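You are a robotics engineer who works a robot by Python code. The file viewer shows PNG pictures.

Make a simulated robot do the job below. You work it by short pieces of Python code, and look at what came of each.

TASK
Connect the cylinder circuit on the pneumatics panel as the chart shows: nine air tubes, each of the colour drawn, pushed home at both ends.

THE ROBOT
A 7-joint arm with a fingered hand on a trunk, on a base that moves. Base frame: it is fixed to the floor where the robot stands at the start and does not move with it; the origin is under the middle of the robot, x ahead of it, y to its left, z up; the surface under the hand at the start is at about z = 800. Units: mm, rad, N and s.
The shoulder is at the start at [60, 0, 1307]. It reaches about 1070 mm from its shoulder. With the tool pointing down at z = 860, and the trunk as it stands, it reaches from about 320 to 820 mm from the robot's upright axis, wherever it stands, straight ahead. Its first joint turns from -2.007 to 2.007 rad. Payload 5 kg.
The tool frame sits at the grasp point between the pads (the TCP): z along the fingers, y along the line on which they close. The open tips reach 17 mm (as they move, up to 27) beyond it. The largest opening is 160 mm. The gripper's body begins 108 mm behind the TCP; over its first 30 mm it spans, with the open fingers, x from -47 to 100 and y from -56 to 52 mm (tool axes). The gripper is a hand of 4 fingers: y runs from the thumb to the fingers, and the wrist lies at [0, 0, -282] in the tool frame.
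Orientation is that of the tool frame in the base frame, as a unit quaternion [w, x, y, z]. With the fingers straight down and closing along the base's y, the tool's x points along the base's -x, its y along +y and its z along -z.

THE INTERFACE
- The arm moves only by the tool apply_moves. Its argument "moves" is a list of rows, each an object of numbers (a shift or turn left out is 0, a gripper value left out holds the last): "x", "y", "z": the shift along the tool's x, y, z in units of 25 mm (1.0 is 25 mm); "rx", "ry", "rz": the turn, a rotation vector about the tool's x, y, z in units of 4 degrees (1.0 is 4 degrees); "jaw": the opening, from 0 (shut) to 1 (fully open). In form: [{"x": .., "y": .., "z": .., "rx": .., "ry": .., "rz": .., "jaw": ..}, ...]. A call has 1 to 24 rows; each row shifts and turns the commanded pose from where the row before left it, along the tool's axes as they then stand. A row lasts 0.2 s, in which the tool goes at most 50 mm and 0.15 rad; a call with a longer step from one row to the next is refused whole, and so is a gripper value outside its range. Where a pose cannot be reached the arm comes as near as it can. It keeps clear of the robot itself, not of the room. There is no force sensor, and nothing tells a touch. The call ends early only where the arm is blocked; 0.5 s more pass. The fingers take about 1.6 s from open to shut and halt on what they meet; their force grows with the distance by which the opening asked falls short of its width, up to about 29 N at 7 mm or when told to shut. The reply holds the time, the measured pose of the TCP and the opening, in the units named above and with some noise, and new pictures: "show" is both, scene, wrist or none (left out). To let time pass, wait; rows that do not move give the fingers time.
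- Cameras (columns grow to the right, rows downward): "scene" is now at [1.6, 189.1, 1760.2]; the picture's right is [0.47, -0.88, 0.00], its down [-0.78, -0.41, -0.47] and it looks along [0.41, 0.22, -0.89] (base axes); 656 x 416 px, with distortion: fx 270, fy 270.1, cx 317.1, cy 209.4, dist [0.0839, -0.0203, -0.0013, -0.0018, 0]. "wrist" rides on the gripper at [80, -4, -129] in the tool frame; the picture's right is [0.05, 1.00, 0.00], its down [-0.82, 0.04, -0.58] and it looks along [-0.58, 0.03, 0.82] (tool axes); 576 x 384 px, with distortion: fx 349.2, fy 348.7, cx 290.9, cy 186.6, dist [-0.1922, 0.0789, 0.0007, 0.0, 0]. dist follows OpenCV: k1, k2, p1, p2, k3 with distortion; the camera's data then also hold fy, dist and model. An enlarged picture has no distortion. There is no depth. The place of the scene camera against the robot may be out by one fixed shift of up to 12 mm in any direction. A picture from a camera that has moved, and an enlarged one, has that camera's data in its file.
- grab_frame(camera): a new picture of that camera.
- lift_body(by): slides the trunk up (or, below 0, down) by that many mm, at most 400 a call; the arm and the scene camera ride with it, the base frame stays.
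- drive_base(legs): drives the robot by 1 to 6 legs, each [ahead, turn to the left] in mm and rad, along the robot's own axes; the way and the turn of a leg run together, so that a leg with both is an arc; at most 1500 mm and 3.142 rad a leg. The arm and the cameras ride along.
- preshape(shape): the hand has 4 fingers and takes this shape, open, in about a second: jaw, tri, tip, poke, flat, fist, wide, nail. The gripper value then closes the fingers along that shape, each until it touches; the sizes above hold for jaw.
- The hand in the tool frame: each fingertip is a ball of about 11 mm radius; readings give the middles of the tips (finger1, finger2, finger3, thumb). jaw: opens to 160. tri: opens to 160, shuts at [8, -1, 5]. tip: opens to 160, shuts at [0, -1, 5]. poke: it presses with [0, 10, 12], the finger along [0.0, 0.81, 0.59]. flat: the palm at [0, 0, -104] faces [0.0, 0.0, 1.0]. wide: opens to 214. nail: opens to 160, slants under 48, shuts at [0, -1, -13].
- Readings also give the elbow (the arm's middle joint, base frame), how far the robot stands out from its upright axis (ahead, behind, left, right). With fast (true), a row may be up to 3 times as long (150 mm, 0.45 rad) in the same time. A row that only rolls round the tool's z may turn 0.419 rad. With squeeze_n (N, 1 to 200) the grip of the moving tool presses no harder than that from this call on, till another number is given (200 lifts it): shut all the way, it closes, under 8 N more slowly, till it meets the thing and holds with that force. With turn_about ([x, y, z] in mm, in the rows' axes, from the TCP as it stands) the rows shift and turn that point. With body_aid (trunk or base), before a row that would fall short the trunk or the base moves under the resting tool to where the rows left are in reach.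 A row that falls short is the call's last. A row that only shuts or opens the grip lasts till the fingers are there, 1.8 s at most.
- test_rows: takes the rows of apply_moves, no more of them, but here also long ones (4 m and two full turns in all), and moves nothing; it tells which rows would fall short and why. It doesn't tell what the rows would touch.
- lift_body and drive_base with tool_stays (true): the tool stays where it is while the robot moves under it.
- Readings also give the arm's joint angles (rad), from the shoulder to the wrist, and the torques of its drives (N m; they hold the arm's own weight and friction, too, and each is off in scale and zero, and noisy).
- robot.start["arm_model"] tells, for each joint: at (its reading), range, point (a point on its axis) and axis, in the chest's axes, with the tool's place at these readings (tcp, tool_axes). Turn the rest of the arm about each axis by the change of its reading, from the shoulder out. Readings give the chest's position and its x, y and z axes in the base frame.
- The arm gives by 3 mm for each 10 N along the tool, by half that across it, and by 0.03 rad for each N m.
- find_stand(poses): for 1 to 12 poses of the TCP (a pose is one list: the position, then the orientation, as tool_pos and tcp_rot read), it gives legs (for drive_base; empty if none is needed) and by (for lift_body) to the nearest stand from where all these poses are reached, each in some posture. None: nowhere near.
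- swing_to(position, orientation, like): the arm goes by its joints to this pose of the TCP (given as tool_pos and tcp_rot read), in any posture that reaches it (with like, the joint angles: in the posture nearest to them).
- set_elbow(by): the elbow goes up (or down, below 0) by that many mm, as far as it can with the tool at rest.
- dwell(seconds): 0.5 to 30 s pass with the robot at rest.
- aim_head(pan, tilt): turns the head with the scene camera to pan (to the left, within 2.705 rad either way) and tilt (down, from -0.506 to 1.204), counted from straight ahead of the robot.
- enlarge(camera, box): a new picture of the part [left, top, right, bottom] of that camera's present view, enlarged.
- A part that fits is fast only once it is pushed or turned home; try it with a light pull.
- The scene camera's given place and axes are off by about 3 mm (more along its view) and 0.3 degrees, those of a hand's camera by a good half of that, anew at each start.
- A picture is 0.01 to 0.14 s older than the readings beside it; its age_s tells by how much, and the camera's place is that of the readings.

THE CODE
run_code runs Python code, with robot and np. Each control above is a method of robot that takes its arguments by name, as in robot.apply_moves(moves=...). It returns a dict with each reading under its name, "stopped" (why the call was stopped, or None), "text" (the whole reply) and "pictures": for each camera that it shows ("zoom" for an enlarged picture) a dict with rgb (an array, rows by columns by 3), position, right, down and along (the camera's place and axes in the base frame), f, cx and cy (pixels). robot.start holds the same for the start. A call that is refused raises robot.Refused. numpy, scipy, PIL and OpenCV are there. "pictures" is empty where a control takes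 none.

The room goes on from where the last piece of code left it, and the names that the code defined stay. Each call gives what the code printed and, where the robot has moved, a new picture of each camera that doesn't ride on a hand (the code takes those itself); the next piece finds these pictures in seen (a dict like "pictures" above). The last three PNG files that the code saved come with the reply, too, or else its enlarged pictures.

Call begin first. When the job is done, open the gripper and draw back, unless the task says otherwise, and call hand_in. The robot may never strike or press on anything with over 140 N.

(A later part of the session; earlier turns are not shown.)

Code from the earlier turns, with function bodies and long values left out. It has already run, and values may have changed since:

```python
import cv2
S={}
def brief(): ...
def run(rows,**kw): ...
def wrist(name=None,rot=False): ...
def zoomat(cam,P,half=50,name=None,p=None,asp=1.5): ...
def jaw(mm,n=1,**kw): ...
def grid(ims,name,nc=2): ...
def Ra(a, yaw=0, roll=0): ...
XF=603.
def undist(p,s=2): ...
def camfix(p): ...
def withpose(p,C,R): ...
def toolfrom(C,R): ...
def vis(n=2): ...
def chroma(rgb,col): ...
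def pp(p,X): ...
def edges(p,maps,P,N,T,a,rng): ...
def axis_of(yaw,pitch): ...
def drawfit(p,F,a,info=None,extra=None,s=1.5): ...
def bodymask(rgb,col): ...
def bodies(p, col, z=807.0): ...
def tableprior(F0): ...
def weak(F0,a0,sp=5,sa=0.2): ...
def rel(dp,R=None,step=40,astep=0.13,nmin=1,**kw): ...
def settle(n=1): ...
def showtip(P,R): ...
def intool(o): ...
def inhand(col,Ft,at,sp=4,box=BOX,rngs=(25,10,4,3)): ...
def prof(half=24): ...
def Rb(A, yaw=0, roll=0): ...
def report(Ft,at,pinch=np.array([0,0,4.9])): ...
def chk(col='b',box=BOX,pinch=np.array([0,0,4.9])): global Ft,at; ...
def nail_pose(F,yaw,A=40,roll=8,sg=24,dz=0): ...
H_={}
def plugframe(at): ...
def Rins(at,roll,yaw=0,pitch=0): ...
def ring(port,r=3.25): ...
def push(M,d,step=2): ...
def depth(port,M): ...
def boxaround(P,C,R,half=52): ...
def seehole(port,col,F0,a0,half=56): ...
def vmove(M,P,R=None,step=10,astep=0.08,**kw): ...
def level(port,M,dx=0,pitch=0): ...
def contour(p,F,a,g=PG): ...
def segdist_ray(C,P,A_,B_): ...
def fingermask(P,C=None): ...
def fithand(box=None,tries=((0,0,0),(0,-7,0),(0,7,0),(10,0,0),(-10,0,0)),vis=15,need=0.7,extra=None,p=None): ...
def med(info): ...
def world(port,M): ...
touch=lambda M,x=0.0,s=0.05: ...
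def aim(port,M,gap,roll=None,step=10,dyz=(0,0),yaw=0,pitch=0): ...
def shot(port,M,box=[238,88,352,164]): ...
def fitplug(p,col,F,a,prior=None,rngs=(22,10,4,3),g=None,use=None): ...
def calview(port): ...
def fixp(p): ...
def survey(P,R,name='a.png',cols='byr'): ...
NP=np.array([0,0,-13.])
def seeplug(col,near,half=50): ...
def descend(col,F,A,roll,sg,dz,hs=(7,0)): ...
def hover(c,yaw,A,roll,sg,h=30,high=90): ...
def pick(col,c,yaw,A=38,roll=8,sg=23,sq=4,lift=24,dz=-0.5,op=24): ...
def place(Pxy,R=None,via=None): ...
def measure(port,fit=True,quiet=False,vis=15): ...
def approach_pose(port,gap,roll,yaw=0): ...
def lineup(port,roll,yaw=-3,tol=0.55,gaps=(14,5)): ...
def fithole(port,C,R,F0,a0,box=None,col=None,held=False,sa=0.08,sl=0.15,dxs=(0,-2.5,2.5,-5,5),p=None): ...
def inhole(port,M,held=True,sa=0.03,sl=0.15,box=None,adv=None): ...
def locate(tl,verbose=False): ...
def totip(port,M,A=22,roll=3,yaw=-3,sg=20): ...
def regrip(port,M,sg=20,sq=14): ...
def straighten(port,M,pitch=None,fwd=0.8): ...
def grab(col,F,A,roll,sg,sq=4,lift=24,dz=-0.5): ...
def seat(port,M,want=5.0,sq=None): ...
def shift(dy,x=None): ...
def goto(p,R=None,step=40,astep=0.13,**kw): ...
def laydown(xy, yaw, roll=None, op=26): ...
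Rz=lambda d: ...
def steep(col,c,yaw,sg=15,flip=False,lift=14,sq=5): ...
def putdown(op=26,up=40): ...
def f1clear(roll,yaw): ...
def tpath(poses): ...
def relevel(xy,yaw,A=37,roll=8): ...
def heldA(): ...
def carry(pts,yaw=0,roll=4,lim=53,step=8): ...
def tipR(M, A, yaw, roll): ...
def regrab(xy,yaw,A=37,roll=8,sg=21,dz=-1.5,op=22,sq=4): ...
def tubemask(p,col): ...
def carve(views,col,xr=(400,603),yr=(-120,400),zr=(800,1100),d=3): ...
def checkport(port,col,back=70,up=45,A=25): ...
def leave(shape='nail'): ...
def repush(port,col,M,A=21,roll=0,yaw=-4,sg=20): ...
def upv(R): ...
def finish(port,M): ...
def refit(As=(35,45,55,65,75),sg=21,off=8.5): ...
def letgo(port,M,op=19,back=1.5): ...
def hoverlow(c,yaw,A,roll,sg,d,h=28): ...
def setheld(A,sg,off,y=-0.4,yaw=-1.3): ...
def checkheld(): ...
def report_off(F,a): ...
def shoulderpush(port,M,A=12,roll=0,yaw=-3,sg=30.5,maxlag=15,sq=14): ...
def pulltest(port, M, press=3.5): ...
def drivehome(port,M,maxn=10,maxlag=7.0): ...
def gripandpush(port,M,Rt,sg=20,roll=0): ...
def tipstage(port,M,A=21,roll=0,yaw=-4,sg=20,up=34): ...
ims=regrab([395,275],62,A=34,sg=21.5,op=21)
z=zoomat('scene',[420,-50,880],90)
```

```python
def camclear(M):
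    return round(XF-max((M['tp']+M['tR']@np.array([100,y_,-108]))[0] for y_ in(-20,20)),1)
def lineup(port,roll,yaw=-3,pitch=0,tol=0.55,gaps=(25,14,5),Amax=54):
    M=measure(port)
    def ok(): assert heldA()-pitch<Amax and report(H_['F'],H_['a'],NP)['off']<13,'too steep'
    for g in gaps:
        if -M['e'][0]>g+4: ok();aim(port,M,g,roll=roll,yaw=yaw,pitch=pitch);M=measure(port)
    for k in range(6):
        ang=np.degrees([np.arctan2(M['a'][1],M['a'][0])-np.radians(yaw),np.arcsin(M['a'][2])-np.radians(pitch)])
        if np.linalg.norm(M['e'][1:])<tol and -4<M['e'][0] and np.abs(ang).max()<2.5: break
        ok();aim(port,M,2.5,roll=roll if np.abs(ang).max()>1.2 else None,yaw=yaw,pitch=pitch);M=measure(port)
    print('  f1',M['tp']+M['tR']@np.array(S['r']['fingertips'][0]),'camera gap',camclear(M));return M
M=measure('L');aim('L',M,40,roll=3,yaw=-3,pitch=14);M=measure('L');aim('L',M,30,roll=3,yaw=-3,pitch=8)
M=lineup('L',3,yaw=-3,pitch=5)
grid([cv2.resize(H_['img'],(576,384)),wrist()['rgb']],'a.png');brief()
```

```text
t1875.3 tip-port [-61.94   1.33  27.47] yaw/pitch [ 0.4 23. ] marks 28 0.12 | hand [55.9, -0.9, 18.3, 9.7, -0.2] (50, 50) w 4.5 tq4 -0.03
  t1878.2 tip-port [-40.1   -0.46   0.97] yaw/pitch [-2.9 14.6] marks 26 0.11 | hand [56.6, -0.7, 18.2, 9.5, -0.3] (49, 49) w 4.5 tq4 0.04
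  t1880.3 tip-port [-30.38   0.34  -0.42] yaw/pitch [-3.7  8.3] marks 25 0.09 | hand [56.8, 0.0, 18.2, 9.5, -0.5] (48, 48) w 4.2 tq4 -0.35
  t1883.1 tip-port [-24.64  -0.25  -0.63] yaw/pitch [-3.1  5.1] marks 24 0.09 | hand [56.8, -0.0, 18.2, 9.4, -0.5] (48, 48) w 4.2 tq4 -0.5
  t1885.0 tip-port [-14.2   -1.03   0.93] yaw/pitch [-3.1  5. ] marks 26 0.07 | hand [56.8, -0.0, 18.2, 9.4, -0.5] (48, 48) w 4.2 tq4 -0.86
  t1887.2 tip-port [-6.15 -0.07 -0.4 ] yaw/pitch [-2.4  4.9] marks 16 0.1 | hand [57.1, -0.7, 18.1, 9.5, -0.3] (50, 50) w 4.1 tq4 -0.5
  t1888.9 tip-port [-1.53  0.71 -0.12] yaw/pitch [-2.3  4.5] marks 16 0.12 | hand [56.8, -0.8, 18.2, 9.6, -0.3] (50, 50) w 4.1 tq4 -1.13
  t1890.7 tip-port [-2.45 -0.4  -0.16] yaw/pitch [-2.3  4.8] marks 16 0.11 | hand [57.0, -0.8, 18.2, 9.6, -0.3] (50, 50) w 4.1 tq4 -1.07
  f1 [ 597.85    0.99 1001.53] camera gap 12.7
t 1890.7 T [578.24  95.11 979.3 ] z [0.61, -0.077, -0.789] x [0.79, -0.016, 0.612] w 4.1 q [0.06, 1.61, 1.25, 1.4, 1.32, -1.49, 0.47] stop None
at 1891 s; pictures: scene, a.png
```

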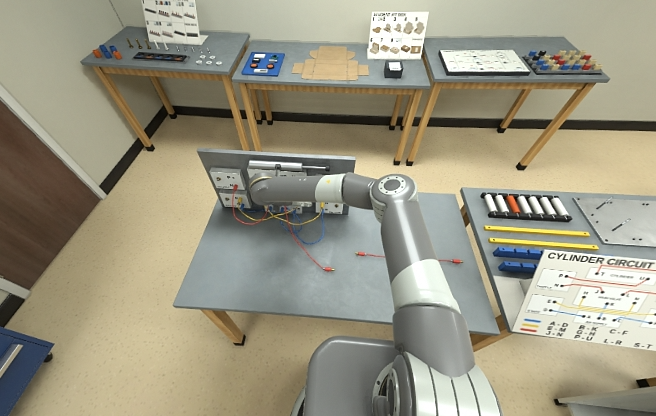

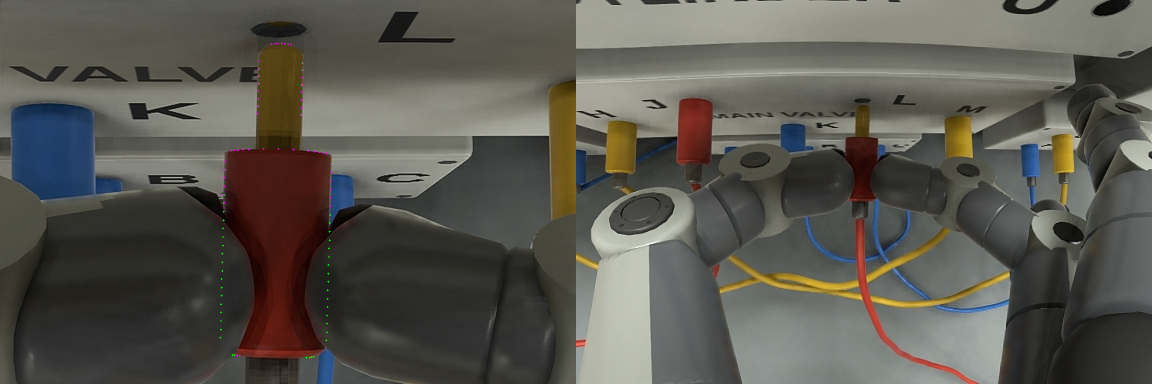

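```python
def seat(port,M,want=3.5,n=3):
    ims=[];e=M['e'];push(M,[-e[0]+2.2,-e[1],-e[2]]);M=inhole(port,M);ims.append(M['img']);sg0=report(M['tR'].T@(M['F']-M['tp']),M['tR'].T@M['a'],NP)['sg']
    for k in range(n):
        if camclear(M)<4 and M['tp'][2]<1015: print('  camera near');break
        d0=M['d'];push(M,[2,0,0]);M=inhole(port,M);sg=report(M['tR'].T@(M['F']-M['tp']),M['tR'].T@M['a'],NP)['sg']
        if M['d']>want or sg0-sg>2.0 or (M['d']-d0<0.3 and M['d']>2.8): break
    ims.append(M['img']);return M,ims
M,ims=seat('L',M,want=3.4)
M=letgo('L',M,back=1.5);grid(ims+[M['img'],wrist()['rgb']],'b.png')
if M['d']>2: M=tipstage('L',M,A=20,roll=6,yaw=-3)
```

```text
t1891.5 depth 1.2 hand moved [ 3.92  1.05 -0.34] off [0.25 0.02] yaw/pitch [-3.2  7.2] marks 14 | [59.3, 0.2, 17.6, 10.2, -0.3] 37 13 w 4.1 tq4 -1.1
  t1892.3 depth 2.5 hand moved [2.43 0.45 0.52] off [0.08 0.03] yaw/pitch [-4.1  7.2] marks 22 | [59.3, 1.1, 16.4, 10.4, -0.0] 34 13 w 4.2 tq4 -1.95
  t1893.8 depth 2.8 hand moved [ 0.37 -0.02 -0.02] off [0.1  0.02] yaw/pitch [-4.1  7.3] marks 23 | [59.5, 1.1, 16.4, 10.4, 0.0] 36 13 w 4.0 tq4 -3.09
  t1894.3 depth 3.3 hand moved [ 0.51  0.07 -0.18] off [0.11 0.01] yaw/pitch [-4.2  7.8] marks 22 | [60.1, 1.3, 16.2, 10.4, 0.0] 36 13 w 4.1 tq4 -4.39
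  t1896.4 depth 3.1 hand moved [ 0.2   7.23 -1.97] off [ 0.09 -0.01] yaw/pitch [-2.5  7.1] marks 21 | [59.3, 0.9, 16.6, 8.5, 8.0] 54 13 w 19.8 tq4 -4.51
  t1907.0 depth 3.0 hand moved [-2.95  0.52  3.23] off [0.25 0.68] yaw/pitch [-4.  11.7] marks 15 | [23.1, -1.3, 24.7, 31.7, -1.9] 71 13 w 26.6 tq4 -1.21
  t1908.7 depth 3.1 hand moved [ 10.4   -1.99 -30.45] off [0.3  0.65] yaw/pitch [-3.9 11.7] marks 13 | [20.6, -3.1, 20.5, 0.0, -0.2] 65 11 w 26.6 tq4 -1.45
  t1911.3 depth 3.7 hand moved [0.34 0.05 0.01] off [0.13 0.44] yaw/pitch [ 0.1 15.8] marks 8 | [25.2, -6.4, 20.6, 2.6, 1.8] 34 13 w 10.8 tq4 -1.22
  t1914.3 depth 3.9 hand moved [0.01 0.34 0.33] off [0.05 0.2 ] yaw/pitch [-0.6  1.4] marks 10 | [22.6, -6.0, 20.7, 2.3, 2.0] 25 11 w 10.7 tq4 -1.94
  f1 centre at home [ 576.6   -4.2 1028.7]
  t1915.5 depth 5.8 hand moved [ 1.83 -0.03  0.03] off [0.04 0.13] yaw/pitch [-0.2  3. ] marks 10 | [24.3, -6.2, 20.7, 3.2, 2.1] 26 12 w 10.7 tq4 -3.29
  t1916.9 depth 8.6 hand moved [ 2.83 -0.09 -0.28] off [0.01 0.1 ] yaw/pitch [0. 4.] marks 8 | [25.3, -6.3, 20.6, 3.2, 2.1] 27 12 w 10.8 tq4 -3.58
  t1918.7 depth 9.5 hand moved [ 1.62  0.35 -0.94] off [0.11 0.07] yaw/pitch [-0.6  5.1] marks 8 | [26.4, -5.6, 20.0, 2.7, 2.2] 29 13 w 10.9 tq4 -5.36
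  t1919.4 depth 10.1 hand moved [0.94 0.32 0.11] off [0.08 0.02] yaw/pitch [-1.3  5.1] marks 8 | [26.4, -4.9, 19.6, 2.8, 2.3] 28 13 w 11.2 tq4 -7.0
  t1920.7 depth 10.5 hand moved [ 1.31  0.45 -0.3 ] off [0.1  0.02] yaw/pitch [-1.4  4.9] marks 8 | [26.3, -4.8, 18.9, 2.3, 2.7] 27 13 w 11.7 tq4 -7.15
  t1921.4 depth 11.2 hand moved [ 1.6   0.19 -0.2 ] off [0.08 0.01] yaw/pitch [-1.8  4.7] marks 7 | [26.0, -4.4, 17.9, 1.9, 2.9] 27 13 w 12.1 tq4 -8.57
  resists, lag 7.9
  t1923.8 depth 10.0 hand moved [ 0.63 -1.07  0.97] off [0.09 0.73] yaw/pitch [-0.3  2.4] marks 7 | [23.6, -6.2, 16.1, 1.3, 2.4] 63 12 w 24.0 tq4 -2.37
  t1925.6 depth 10.1 hand moved [-13.89  -4.13  -2.04] off [0.14 0.75] yaw/pitch [-0.4  3.1] marks 10 | [16.5, -2.5, 29.9, 0.3, -1.4] 61 10 w 26.0 tq4 -2.32
  t1926.6 depth 10.1 hand moved [-0.67  2.11  0.68] off [0.1 0.8] yaw/pitch [-0.3  3.1] marks 8 | [16.2, -2.2, 30.5, 1.2, 0.7] 61 10 w 26.0 tq4 -1.94
  t1927.5 depth 10.1 hand moved [-0.34 -1.38 -0.27] off [0.12 0.74] yaw/pitch [-0.4  3.2] marks 9 | [16.3, -2.2, 30.9, 1.0, -0.7] 61 10 w 26.0 tq4 -1.86
  t1930.2 depth 10.3 hand moved [-0.79  0.52 -0.2 ] off [-0.1   0.18] yaw/pitch [0.8 0.9] marks 10 | [14.1, -3.6, 31.9, 0.2, 0.8] 37 10 w 6.3 tq4 -2.74
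  f1 centre at home [ 562.5  -12.8 1028.3]
  t1930.6 depth 10.3 hand moved [ 0.47 -0.12 -0.22] off [-0.15  0.08] yaw/pitch [1.  0.8] marks 10 | [14.0, -3.7, 31.4, 0.1, 0.9] 37 10 w 6.3 tq4 -4.37
  t1931.0 depth 10.2 hand moved [ 0.34  0.23 -0.1 ] off [-0.14  0.08] yaw/pitch [0.9 0.7] marks 10 | [14.0, -3.6, 31.0, 0.2, 1.1] 38 10 w 6.5 tq4 -5.47
  t1931.5 depth 10.5 hand moved [0.81 1.3  0.02] off [0.08 0.04] yaw/pitch [-0.6  0.8] marks 9 | [14.0, -2.1, 30.5, 0.1, 1.3] 37 10 w 7.7 tq4 -6.92
  t1932.1 depth 13.9 hand moved [ 3.7  -0.69 -0.74] off [-0.08  0.02] yaw/pitch [0.3 1.4] marks 7 | [14.7, -2.9, 30.2, 0.6, 1.3] 38 10 w 7.6 tq4 -6.25
  t1934.9 depth 13.9 hand moved [-0.41 -0.56  0.99] off [-0.24  0.43] yaw/pitch [1.6 3.4] marks 7 | [16.7, -4.1, 30.6, 1.1, 1.4] 62 11 w 21.4 tq4 -1.98
  t1937.9 depth 14.4 hand moved [ 0.49  0.21 -0.54] off [-0.02  0.05] yaw/pitch [0.4 3.4] marks 8 | [16.6, -2.8, 30.5, 0.9, 0.8] 37 10 w 7.2 tq4 -5.83
  t1942.9 depth 14.5 hand moved [10.42 -0.25  0.14] off [-0.15  0.05] yaw/pitch [2.1 5. ] marks 5 | [18.3, -4.4, 20.2, 1.0, 1.1] 25 12 w 9.6 tq4 -2.13
  t1943.5 depth 14.6 hand moved [-0.36 -0.18 -0.01] off [-0.12  0.05] yaw/pitch [3.4 6.5] marks 5 | [19.9, -5.7, 20.6, 1.5, 1.3] 27 12 w 9.5 tq4 -1.04
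  t1948.0 depth 14.3 hand moved [-11.95   2.08  25.37] off [-0.21  0.17] yaw/pitch [2.  3.4] marks 15 | [16.7, -4.6, 30.7, 26.5, 0.7] 64 12 w 19.9 tq4 -2.08
L HOME ['D', 'A', 'B', 'K', 'C', 'F', 'M', 'E', 'G', 'H', 'N', 'J', 'L']
at 1948 s; pictures: scene, b.png, a.png, c.png
```

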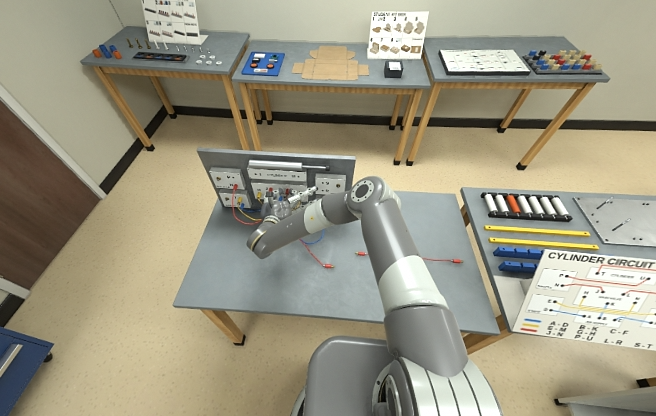

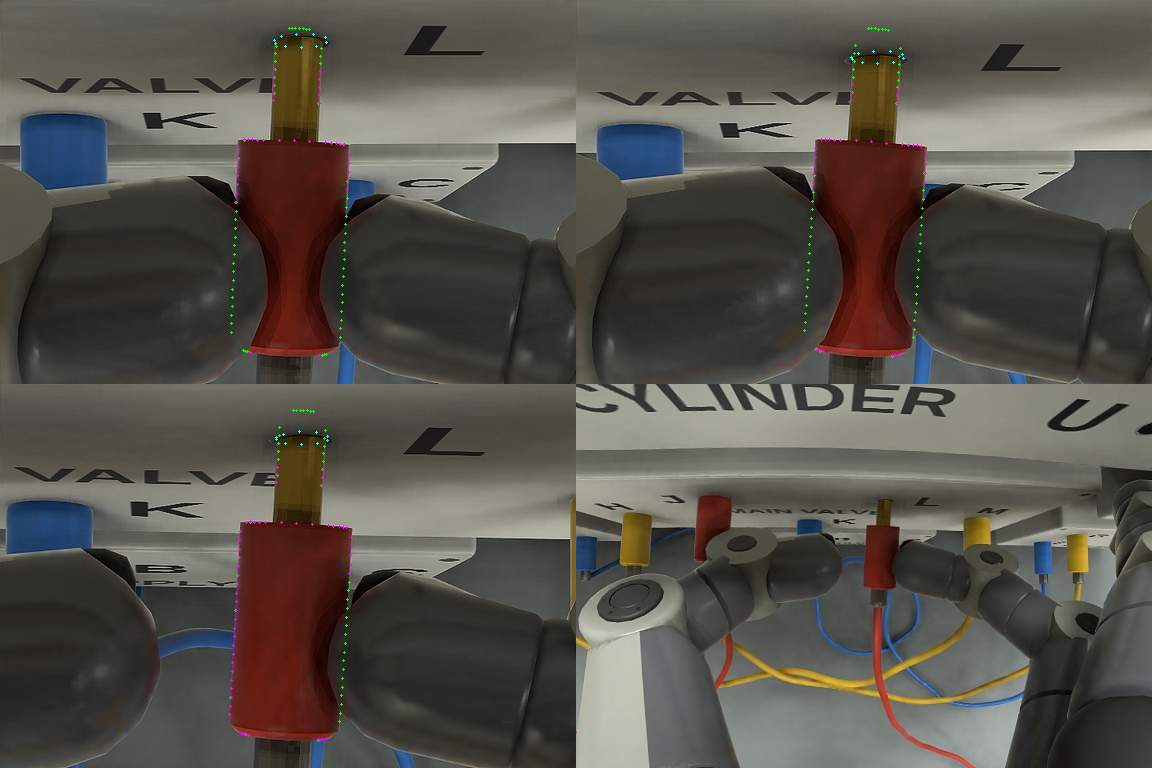

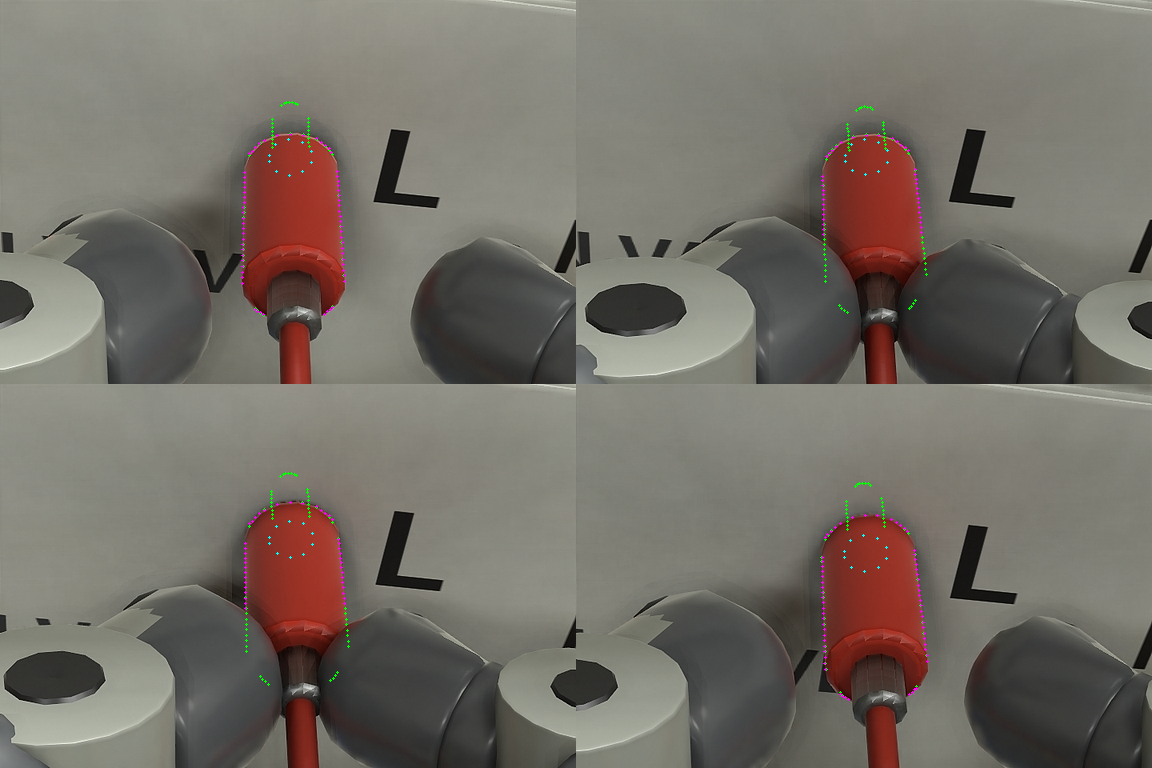

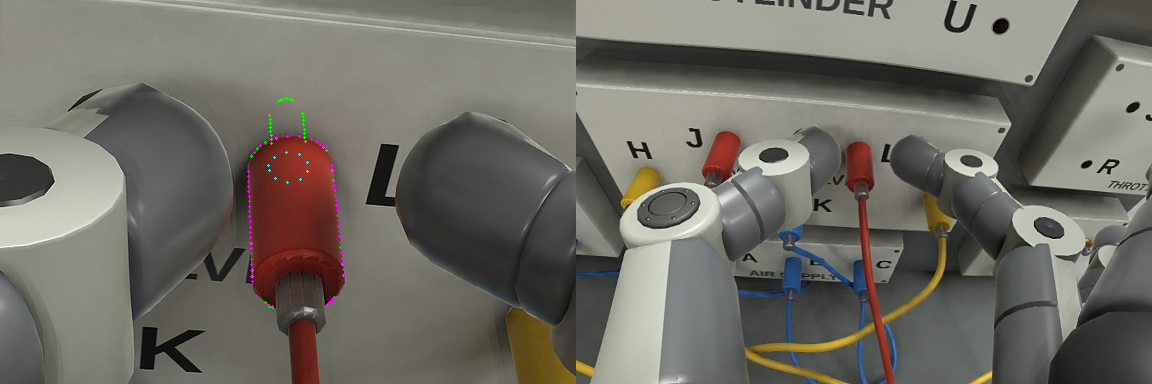

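```python
leave();goto([450,50,1090],Ra(40,0),step=25)
out=survey([410,-50,1070],Ra(62,0),'a.png','r')
```

```text
t 1954.6 T [ 408.5   -50.54 1071.  ] z [0.471, -0.002, -0.882] x [0.882, -0.001, 0.471] w 159.1 q [0.57, 1.35, 1.35, 2.17, 1.58, -1.55, 0.6] stop None
r [ 426.43 -228.67] 88
r [358.57 -91.  ] -91
r [ 347.05 -407.54] -176
at 1955 s; pictures: scene, a.png
```

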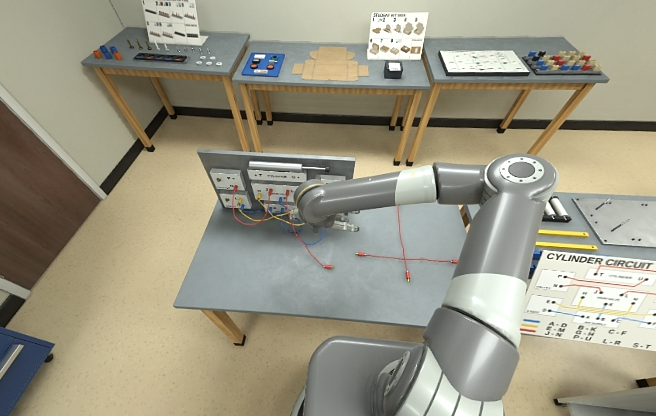

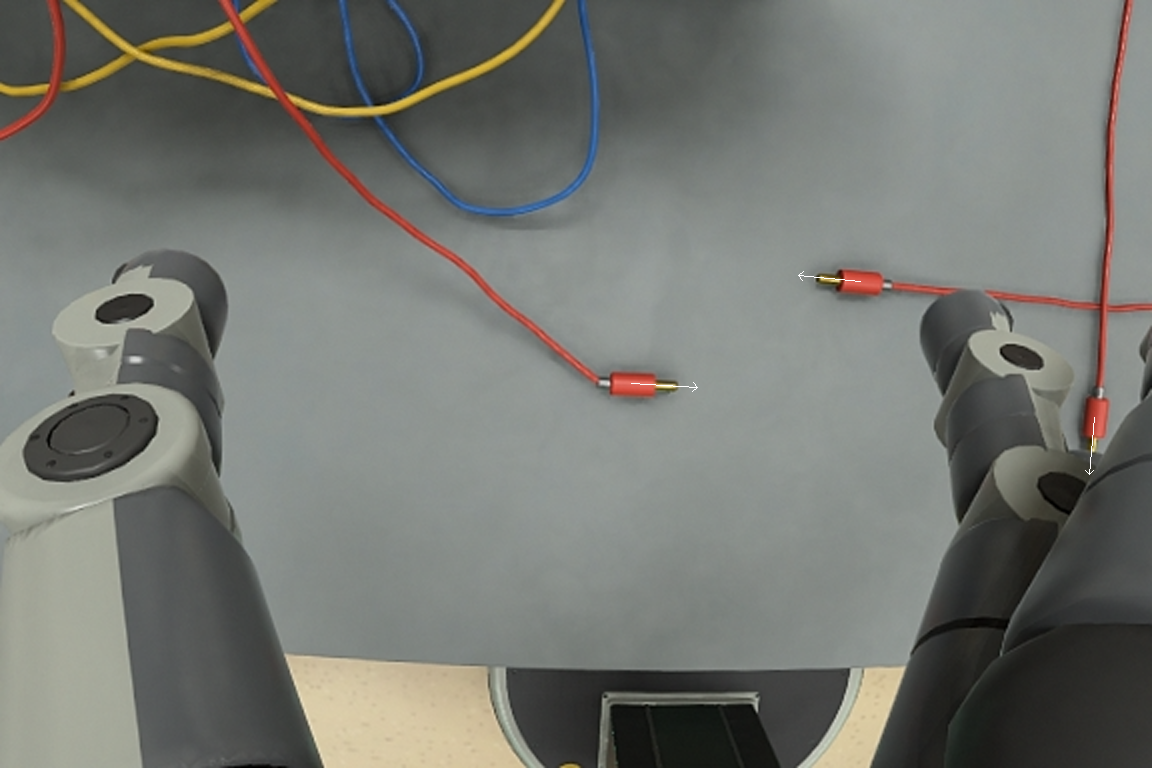

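```python
jaw(23,1,squeeze_n=200)
Pg,Rg=nail_pose(np.array([358.6,-91,807])+13*axis_of(np.radians(-91),0),-91,36,8,21)
r=tpath([([320,-110,1010],Ra(50,-50,4)),(Pg+[-40,0,100],Rg),(Pg,Rg)]);assert 'short' not in r['text'][:40]
goto([320,-110,1010],Ra(50,-50,4))
F=hoverlow([358.6,-91],-91,36,8,21,(-40,-5));brief();i0=wrist()['rgb']
ims=grab('r',F,36,8,21,lift=12,dz=-1.3)
run([dict(jaw=0),dict(x=0)],squeeze_n=8);run([dict(jaw=0),dict(x=0),dict(x=0)],squeeze_n=12);checkheld()
grid([i0]+ims+[wrist()['rgb']],'a.png')
```

```text
8 every row is in reach
fingertips at the last pose, as now bent (base frame): [[242.0, 92.0, 855.0], [305.0, 173.0, 817.0], [214.0, 114.0, 807.0], [336.0, 203.0, 811.0]]
t 1964.0 T [357.07 -92.14 832.2 ] z [-0.099, -0.808, -0.58] x [0.1, -0.588, 0.802] w 22.5 q [-0.34, 1.72, 0.64, 0.99, 2.52, -2.04, 1.9] stop None
  plug [ 357.69 -103.67  807.4 ] -90.3 74 move [  0.92   0.29 -19.78]
  plug [ 358.28 -102.42  807.33] -90.3 86 move [-0.18  0.92 -6.44]
  left over [-0.25 -0.17 -2.45] 86
  held {'A': 36.6, 'yaw': -0.7, 'sg': 22.4, 'off': 6.8, 'y': -0.1} (52, 55) w 6.3
  held {'A': 37.6, 'yaw': -0.4, 'sg': 22.8, 'off': 7.6, 'y': -0.4} (51, 55) w 4.4
at 1970 s; pictures: scene, a.png
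```

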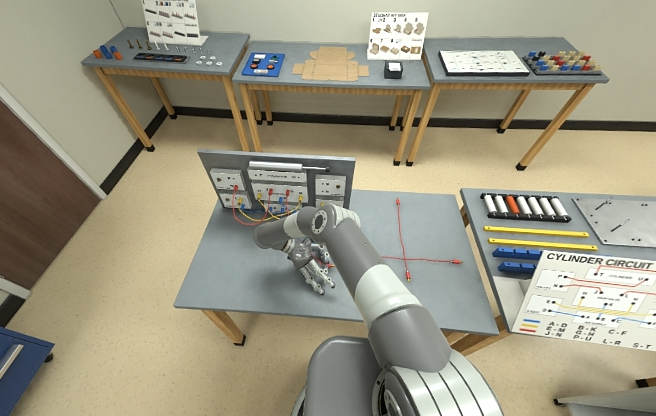

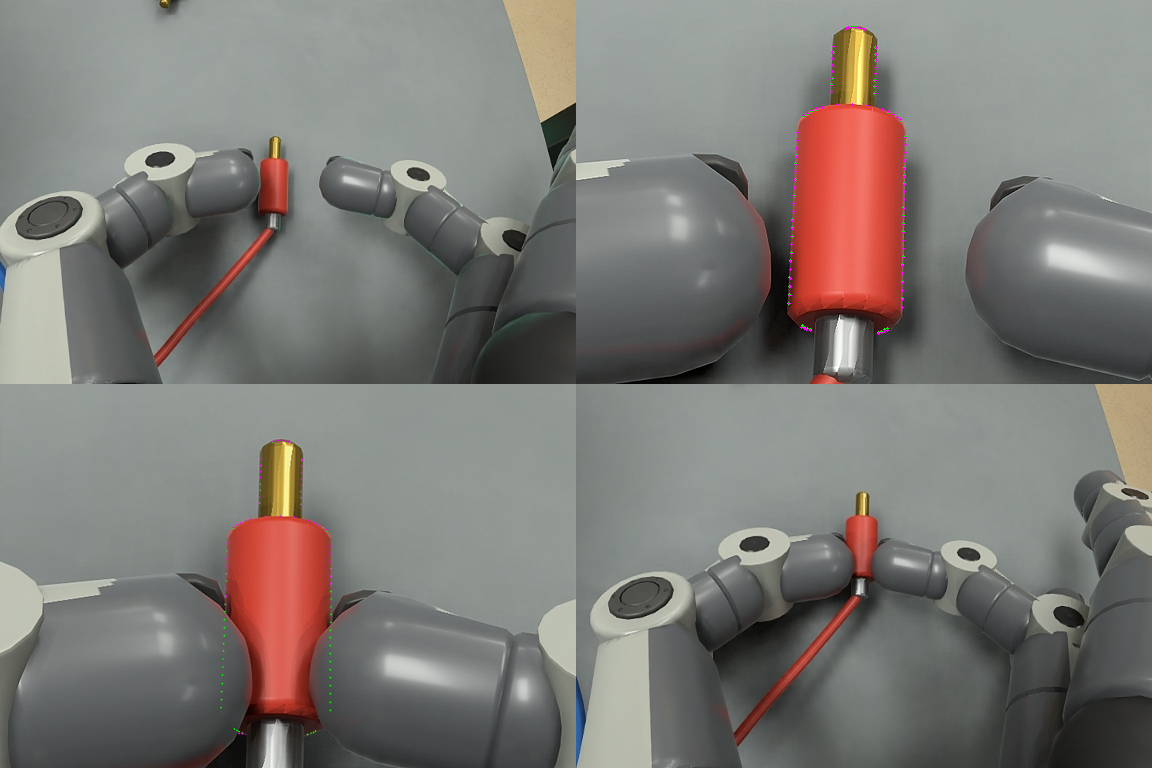

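```python
carry([[375,-85,865,-72],[400,-75,925,-38],[440,-60,985,-12],[490,-52,1003,-5]],roll=2,lim=54,step=9)
for ro in (-6,-3,0): print(ro,f1clear(ro,-5))
P1,R1=approach_pose('R',40,-3,-5);goto(P1,R1,step=7,astep=0.06);checkheld()
M=lineup('R',-3,yaw=-5);print(f1clear(-3,-5));grid([cv2.resize(H_['img'],(576,384)),wrist()['rgb']],'a.png');brief()
```

```text
[375 -85 865 -72]  held {'A': 38.2, 'yaw': -0.9, 'sg': 22.8, 'off': 7.8, 'y': -0.2} (52, 56) w 4.3
[400 -75 925 -38]  held {'A': 38.8, 'yaw': -0.3, 'sg': 22.8, 'off': 8.2, 'y': -0.5} (51, 55) w 4.9
[440 -60 985 -12]  held {'A': 39.3, 'yaw': -0.6, 'sg': 22.7, 'off': 8.2, 'y': -0.4} (51, 55) w 4.9
[ 490  -52 1003   -5]  held {'A': 39.2, 'yaw': -0.7, 'sg': 22.6, 'off': 7.8, 'y': -0.4} (51, 54) w 4.9
-6 {'f1': array([ -3.2, -98.9,  10.1]), 'f3': array([-51.6, -90.8, -35.5]), 'cam': np.float64(-44.8)}
-3 {'f1': array([ -3.2, -98.2,  15.3]), 'f3': array([-51.8, -92.5, -30.4]), 'cam': np.float64(-44.1)}
0 {'f1': array([ -3.1, -97.3,  20.5]), 'f3': array([-51.9, -94. , -25.3]), 'cam': np.float64(-43.4)}
  held {'A': 44.2, 'yaw': 1.0, 'sg': 22.0, 'off': 9.1, 'y': -1.0} (36, 54) w 4.9
  t1980.3 tip-port [-43.69  -1.46   4.07] yaw/pitch [-7.1  4.7] marks 28 0.09 | hand [44.1, 1.0, 22.0, 9.0, -1.0] (36, 54) w 4.9 tq4 -3.17
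  t1981.3 tip-port [-25.91   2.02  -1.4 ] yaw/pitch [-2.6 -4.4] marks 31 0.08 | hand [39.5, -1.1, 22.1, 7.0, -0.3] (46, 54) w 5.1 tq4 -3.64
  t1982.4 tip-port [-13.46   0.36   0.07] yaw/pitch [-5.1  0.1] marks 22 0.08 | hand [39.9, -1.0, 22.3, 7.5, -0.4] (51, 54) w 5.1 tq4 -4.07
  t1983.2 tip-port [-6.4  -0.63 -0.25] yaw/pitch [-5.1  0.2] marks 18 0.08 | hand [40.0, -1.0, 22.3, 7.6, -0.4] (51, 54) w 5.1 tq4 -3.77
  t1983.8 tip-port [-1.57 -0.41  0.41] yaw/pitch [-5.2 -0.3] marks 18 0.07 | hand [39.5, -0.9, 22.3, 7.4, -0.4] (51, 54) w 5.1 tq4 -3.83
  t1984.2 tip-port [-2.07 -0.29  0.38] yaw/pitch [-5.1 -0.1] marks 18 0.06 | hand [39.7, -1.0, 22.3, 7.5, -0.4] (51, 54) w 5.1 tq4 -4.09
  f1 [ 586.48 -147.95 1008.88] camera gap 45.5
{'f1': array([ -3.3, -98.3,  14.8]), 'f3': array([-52.1, -91.5, -30.2]), 'cam': np.float64(-42.7)}
t 1984.2 T [578.43 -48.16 990.7 ] z [0.768, -0.052, -0.639] x [0.632, -0.105, 0.768] w 5.1 q [0.18, 1.25, 0.75, 1.79, 0.99, -1.17, 1.05] stop None
at 1984 s; pictures: scene, a.png
```

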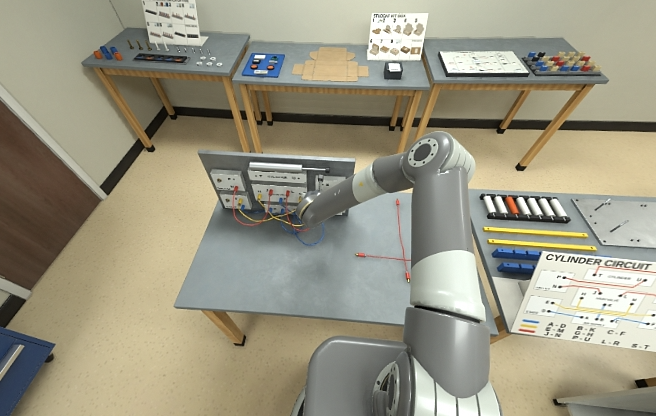

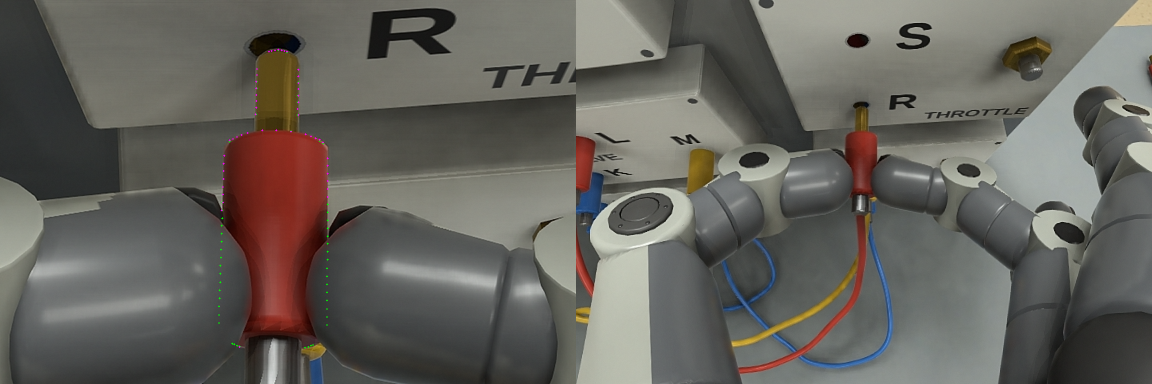

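```python
M,ims=seat('R',M,want=3.6)
M=letgo('R',M,back=2.0);grid(ims+[M['img'],wrist()['rgb']],'b.png')
if M['d']>2: M=tipstage('R',M,A=20,roll=-3,yaw=-4)
```

```text
t1985.2 depth 1.3 hand moved [ 3.3   0.54 -0.72] off [0.24 0.03] yaw/pitch [-5.5  1.2] marks 18 | [41.0, -0.7, 22.2, 7.9, -0.5] 38 13 w 5.1 tq4 -4.58
  t1985.6 depth 2.5 hand moved [ 1.26  0.24 -0.4 ] off [0.27 0.04] yaw/pitch [-6.1  2.4] marks 18 | [42.3, -0.1, 22.0, 8.2, -0.5] 36 13 w 5.1 tq4 -5.13
  t1986.2 depth 2.7 hand moved [ 2.49 -0.29  0.02] off [0.23 0.05] yaw/pitch [-6.3  2.7] marks 18 | [42.6, 0.1, 19.7, 8.3, -0.6] 29 13 w 5.4 tq4 -5.59
  t1988.8 depth 2.5 hand moved [-0.37  0.16 -0.14] off [0.27 0.2 ] yaw/pitch [-5.2  5.3] marks 18 | [45.1, -1.2, 19.5, 9.4, 0.1] 69 13 w 18.5 tq4 -4.06
  t1998.5 depth 2.4 hand moved [-3.04  0.41  2.21] off [0.26 0.99] yaw/pitch [-5.1  8.5] marks 9 | [20.0, -4.2, 26.7, 30.0, -0.9] 72 13 w 25.0 tq4 -2.06
  t2000.0 depth 2.5 hand moved [ 10.7    2.64 -27.28] off [0.27 0.92] yaw/pitch [-5.1  8.5] marks 16 | [19.6, -3.8, 20.4, 1.5, 1.3] 65 10 w 25.0 tq4 -2.15
  t2001.2 depth 2.3 hand moved [ 0.57 -1.64 -1.49] off [0.27 1.01] yaw/pitch [-5.1  8.4] marks 16 | [20.0, -4.3, 19.8, 0.1, -0.5] 66 11 w 25.0 tq4 -2.67
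  t2003.5 depth 3.6 hand moved [ 0.12  0.21 -0.  ] off [0.14 0.35] yaw/pitch [-1.6 13.4] marks 17 | [24.8, -8.0, 20.7, 3.1, 1.8] 33 12 w 8.1 tq4 -2.26
  t2004.7 depth 3.5 hand moved [ 0.22 -0.06 -0.28] off [0.12 0.17] yaw/pitch [0.2 1.7] marks 16 | [21.8, -7.6, 20.4, 1.7, 1.8] 23 11 w 7.9 tq4 -3.21
  f1 centre at home [ 581.9 -144.  1018.8]
  t2005.3 depth 6.1 hand moved [2.22 0.23 0.57] off [0.13 0.11] yaw/pitch [0.3 3.5] marks 16 | [23.7, -7.9, 20.6, 3.2, 2.1] 23 11 w 7.8 tq4 -4.75
  t2005.8 depth 8.9 hand moved [ 2.81  0.   -0.22] off [0.11 0.08] yaw/pitch [0.3 4.8] marks 16 | [25.0, -7.9, 20.6, 3.4, 2.1] 26 13 w 7.8 tq4 -5.27
  t2006.3 depth 9.5 hand moved [ 0.98  0.07 -0.32] off [0.12 0.05] yaw/pitch [0.2 5.3] marks 16 | [25.6, -7.8, 20.3, 3.2, 2.1] 25 12 w 7.8 tq4 -6.44
  t2006.8 depth 10.3 hand moved [ 1.35  0.35 -0.58] off [0.19 0.03] yaw/pitch [-0.3  5.8] marks 16 | [26.2, -7.3, 19.7, 2.8, 2.2] 28 13 w 7.9 tq4 -8.01
  t2007.2 depth 11.2 hand moved [1.15 0.24 0.24] off [0.21 0.01] yaw/pitch [-0.6  5.7] marks 16 | [26.2, -7.0, 19.5, 2.9, 2.3] 28 13 w 8.2 tq4 -9.26
  t2007.7 depth 14.7 hand moved [ 3.99 -0.34 -0.32] off [ 0.12 -0.04] yaw/pitch [-0.4  4.8] marks 17 | [25.2, -7.3, 19.0, 1.9, 2.1] 28 13 w 8.3 tq4 -8.79
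  t2008.1 depth 14.7 hand moved [ 0.49  0.28 -0.14] off [ 0.16 -0.02] yaw/pitch [0.7 5.4] marks 16 | [25.8, -8.3, 18.5, 1.9, 2.7] 28 13 w 8.0 tq4 -10.59
  t2009.2 depth 14.7 hand moved [-1.24 -0.62  0.34] off [ 0.08 -0.  ] yaw/pitch [0.8 5.4] marks 15 | [25.6, -8.4, 19.7, 2.4, 2.2] 29 13 w 7.7 tq4 -3.69
  t2012.6 depth 14.2 hand moved [-10.22  -1.62  24.04] off [0.   0.14] yaw/pitch [0.5 3.3] marks 7 | [23.6, -8.1, 28.1, 26.1, 1.5] 65 13 w 21.8 tq4 -3.32
R HOME ['D', 'A', 'B', 'K', 'C', 'F', 'M', 'E', 'G', 'H', 'N', 'J', 'L', 'R']
at 2013 s; pictures: scene, b.png, a.png
```

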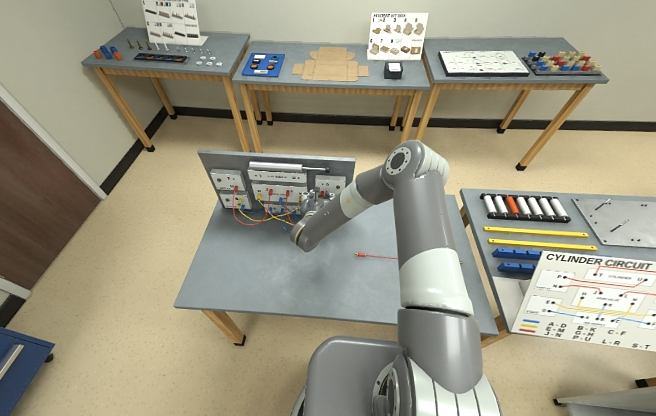

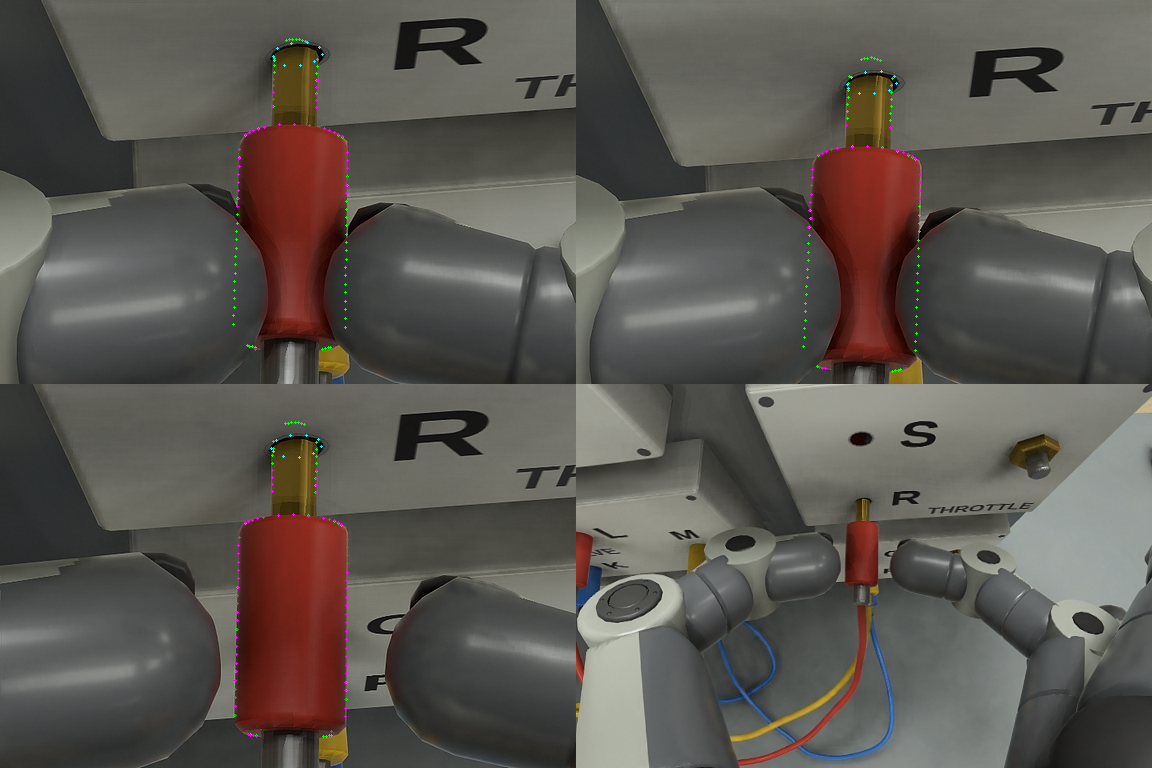

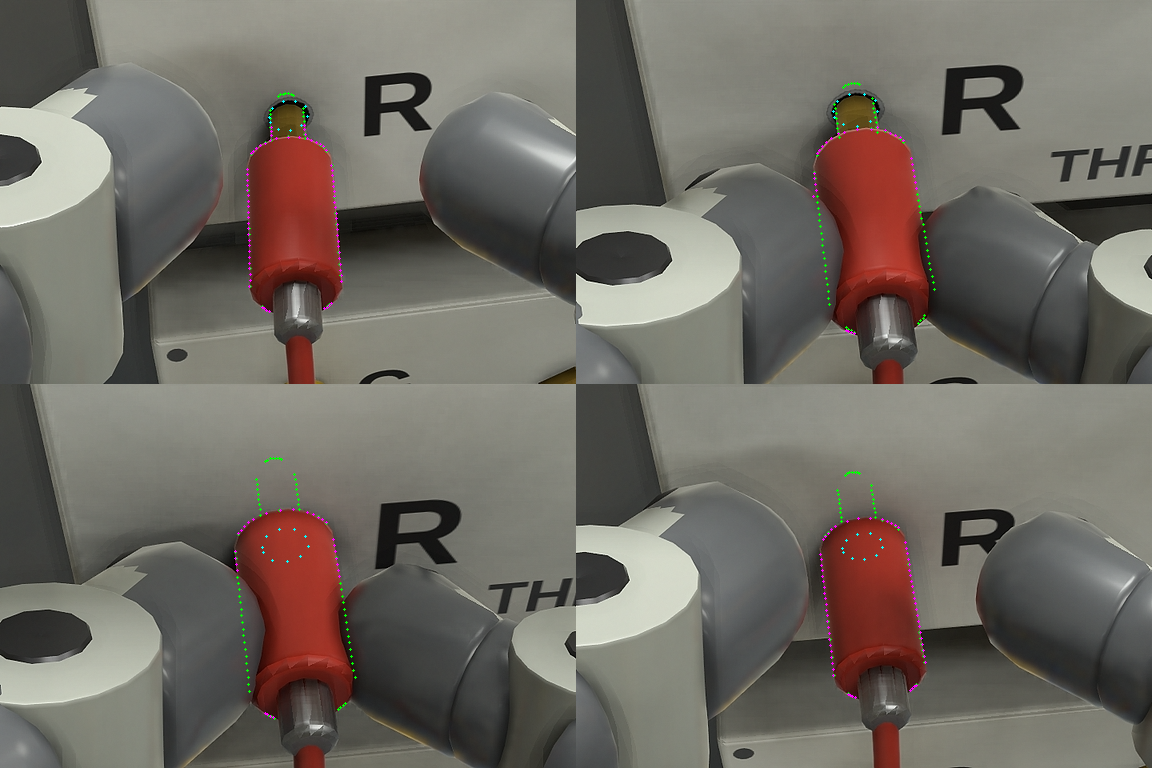

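```python
leave();goto([470,-120,1080],Ra(40,0),step=25);goto([500,-390,1020],Ra(45,0))
out=survey([640,-400,980],Ra(45,0),'b.png','r')
c=[o for o in out if o[1][0]>650][0]
jaw(23,1,squeeze_n=200)
F=hover(c[1],0,36,8,21)
ims=grab('r',F,36,8,21,lift=14,dz=-1.3)
run([dict(jaw=0),dict(x=0)],squeeze_n=8);run([dict(jaw=0),dict(x=0),dict(x=0)],squeeze_n=12);checkheld()
goto([715,-385,870],Ra(28,5,8),step=9,astep=0.06);goto([665,-340,920],Ra(20,12,8),step=10,astep=0.06);checkheld()
for P,A,y in (([590,-285,930],18,20),([510,-205,910],20,32),([445,-115,880],26,45),([405,-20,850],33,55),([400,90,838],36,62),([400,220,835],37,65)):
    goto(P,Ra(A,y,8),step=11,astep=0.06);checkheld()
z=zoomat('scene',[420,-100,850],90);grid(ims+[cv2.resize(H_['img'],(576,384)),z['rgb'][:384,:576]],'a.png');brief()
```

```text
t 2020.4 T [ 643.29 -398.98  976.  ] z [0.703, -0.004, -0.711] x [0.711, -0.001, 0.703] w 159.9 q [0.64, 1.16, 0.5, 1.61, 0.3, -0.33, 0.84] stop None
r [ 728.49 -407.77] -1
  plug [ 739.8  -410.01  807.32] -0.6 80 move [ -2.55  -1.84 -22.93]
  plug [ 739.68 -408.9   807.52] -0.6 80 move [ 0.18  0.13 -6.89]
  left over [-0.74  0.09 -2.46] 82
  held {'A': 41.1, 'yaw': -1.4, 'sg': 19.4, 'off': 7.5, 'y': -0.6} (54, 54) w 5.6
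  held {'A': 42.1, 'yaw': -0.5, 'sg': 19.5, 'off': 7.8, 'y': -0.5} (53, 53) w 4.0
  held {'A': 54.8, 'yaw': -2.2, 'sg': 17.7, 'off': 10.4, 'y': -0.1} (37, 51) w 3.8
  held {'A': 57.3, 'yaw': -1.3, 'sg': 17.3, 'off': 10.1, 'y': -0.4} (51, 52) w 3.7
  held {'A': 57.2, 'yaw': -1.2, 'sg': 17.4, 'off': 10.1, 'y': -0.4} (51, 51) w 3.7
  held {'A': 57.3, 'yaw': -1.2, 'sg': 17.3, 'off': 10.1, 'y': -0.4} (51, 51) w 3.7
  held {'A': 57.7, 'yaw': -4.2, 'sg': 17.2, 'off': 10.2, 'y': 0.3} (50, 52) w 3.7
  held {'A': 57.5, 'yaw': -3.4, 'sg': 17.3, 'off': 10.1, 'y': 0.1} (50, 52) w 3.6
  held {'A': 57.6, 'yaw': -3.3, 'sg': 17.2, 'off': 10.1, 'y': 0.1} (50, 52) w 3.6
t 2053.9 T [400.31 220.3  835.9 ] z [0.417, 0.682, -0.6] x [0.158, 0.596, 0.787] w 3.6 q [0.01, 1.64, 0.71, 1.62, -0.14, -0.62, 0.6] stop None
at 2054 s; pictures: scene, b.png, a.png
```

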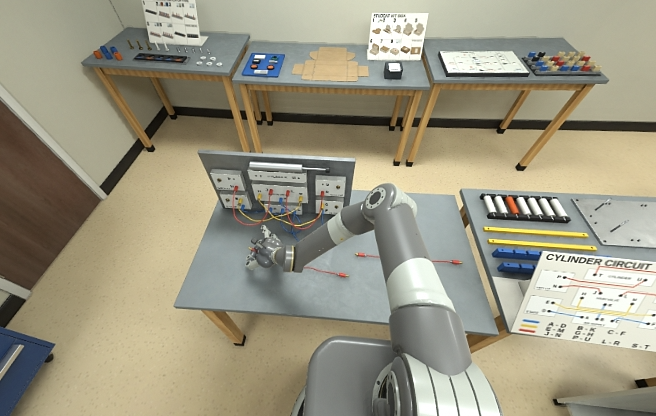

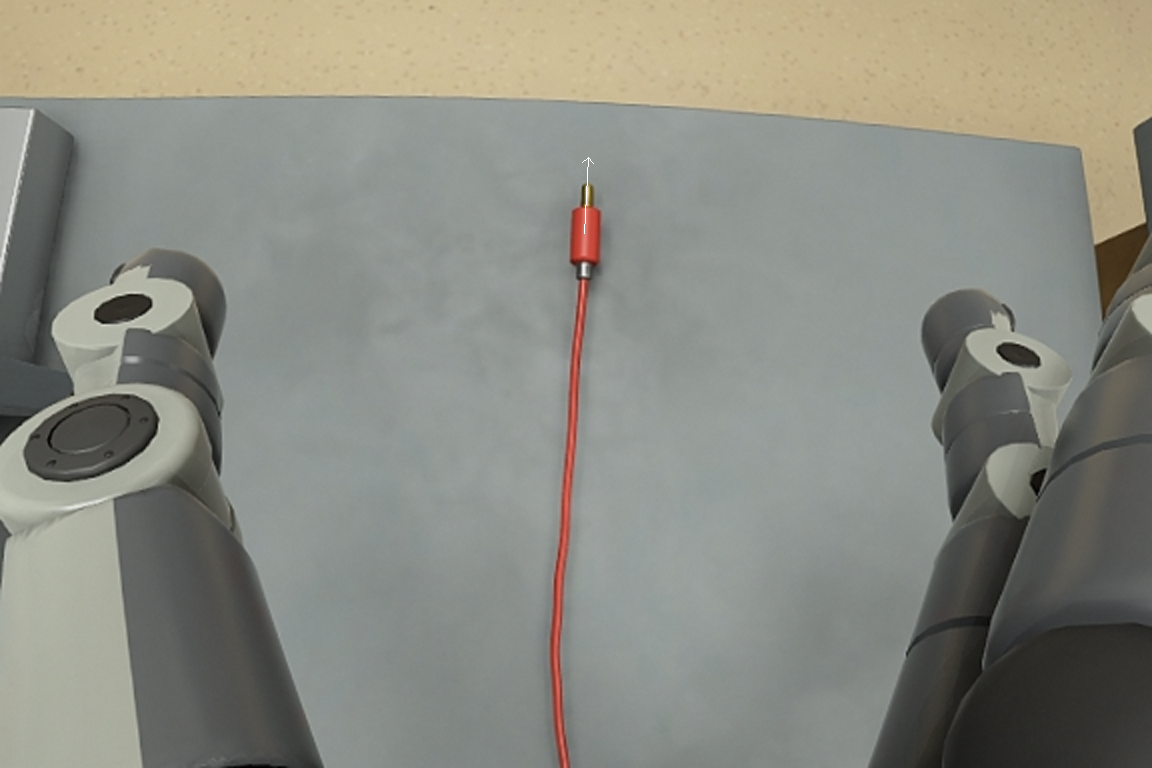

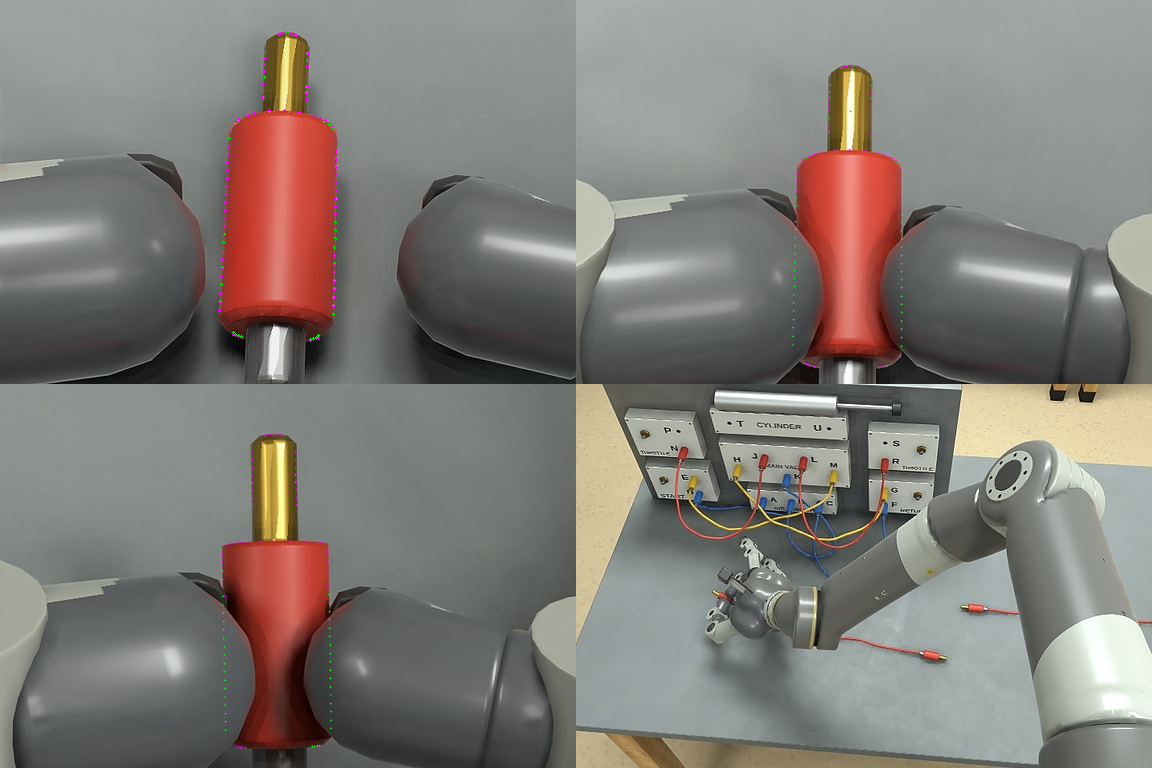

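```python
goto([405,310,835],Ra(45,72,7),step=11,astep=0.06);checkheld()
laydown([415,395],76)
goto([380,250,950],Ra(50,40,4));goto([360,20,1090],Ra(50,0));shift(250,x=-183)
out=survey([400,250,1050],Ra(62,0),'a.png','r')
```

```text
held {'A': 58.0, 'yaw': -2.8, 'sg': 17.1, 'off': 10.0, 'y': -0.0} (50, 52) w 3.5
base [-165.62 -249.23] 1.607 None
base [-174.56    0.43] 1.612 None
base [-175.88    3.85] 0.023 None
base [-180.34    1.72] 0.026 None
t 2078.3 T [ 403.03  252.23 1049.5 ] z [0.47, -0.004, -0.883] x [0.883, -0.001, 0.47] w 26.4 q [-0.63, 0.67, -0.1, 2.06, 1.65, -0.24, 0.59] stop None
r [412.43 398.87] 80
r [354.64  20.69] -97
at 2078 s; pictures: scene, a.png
```

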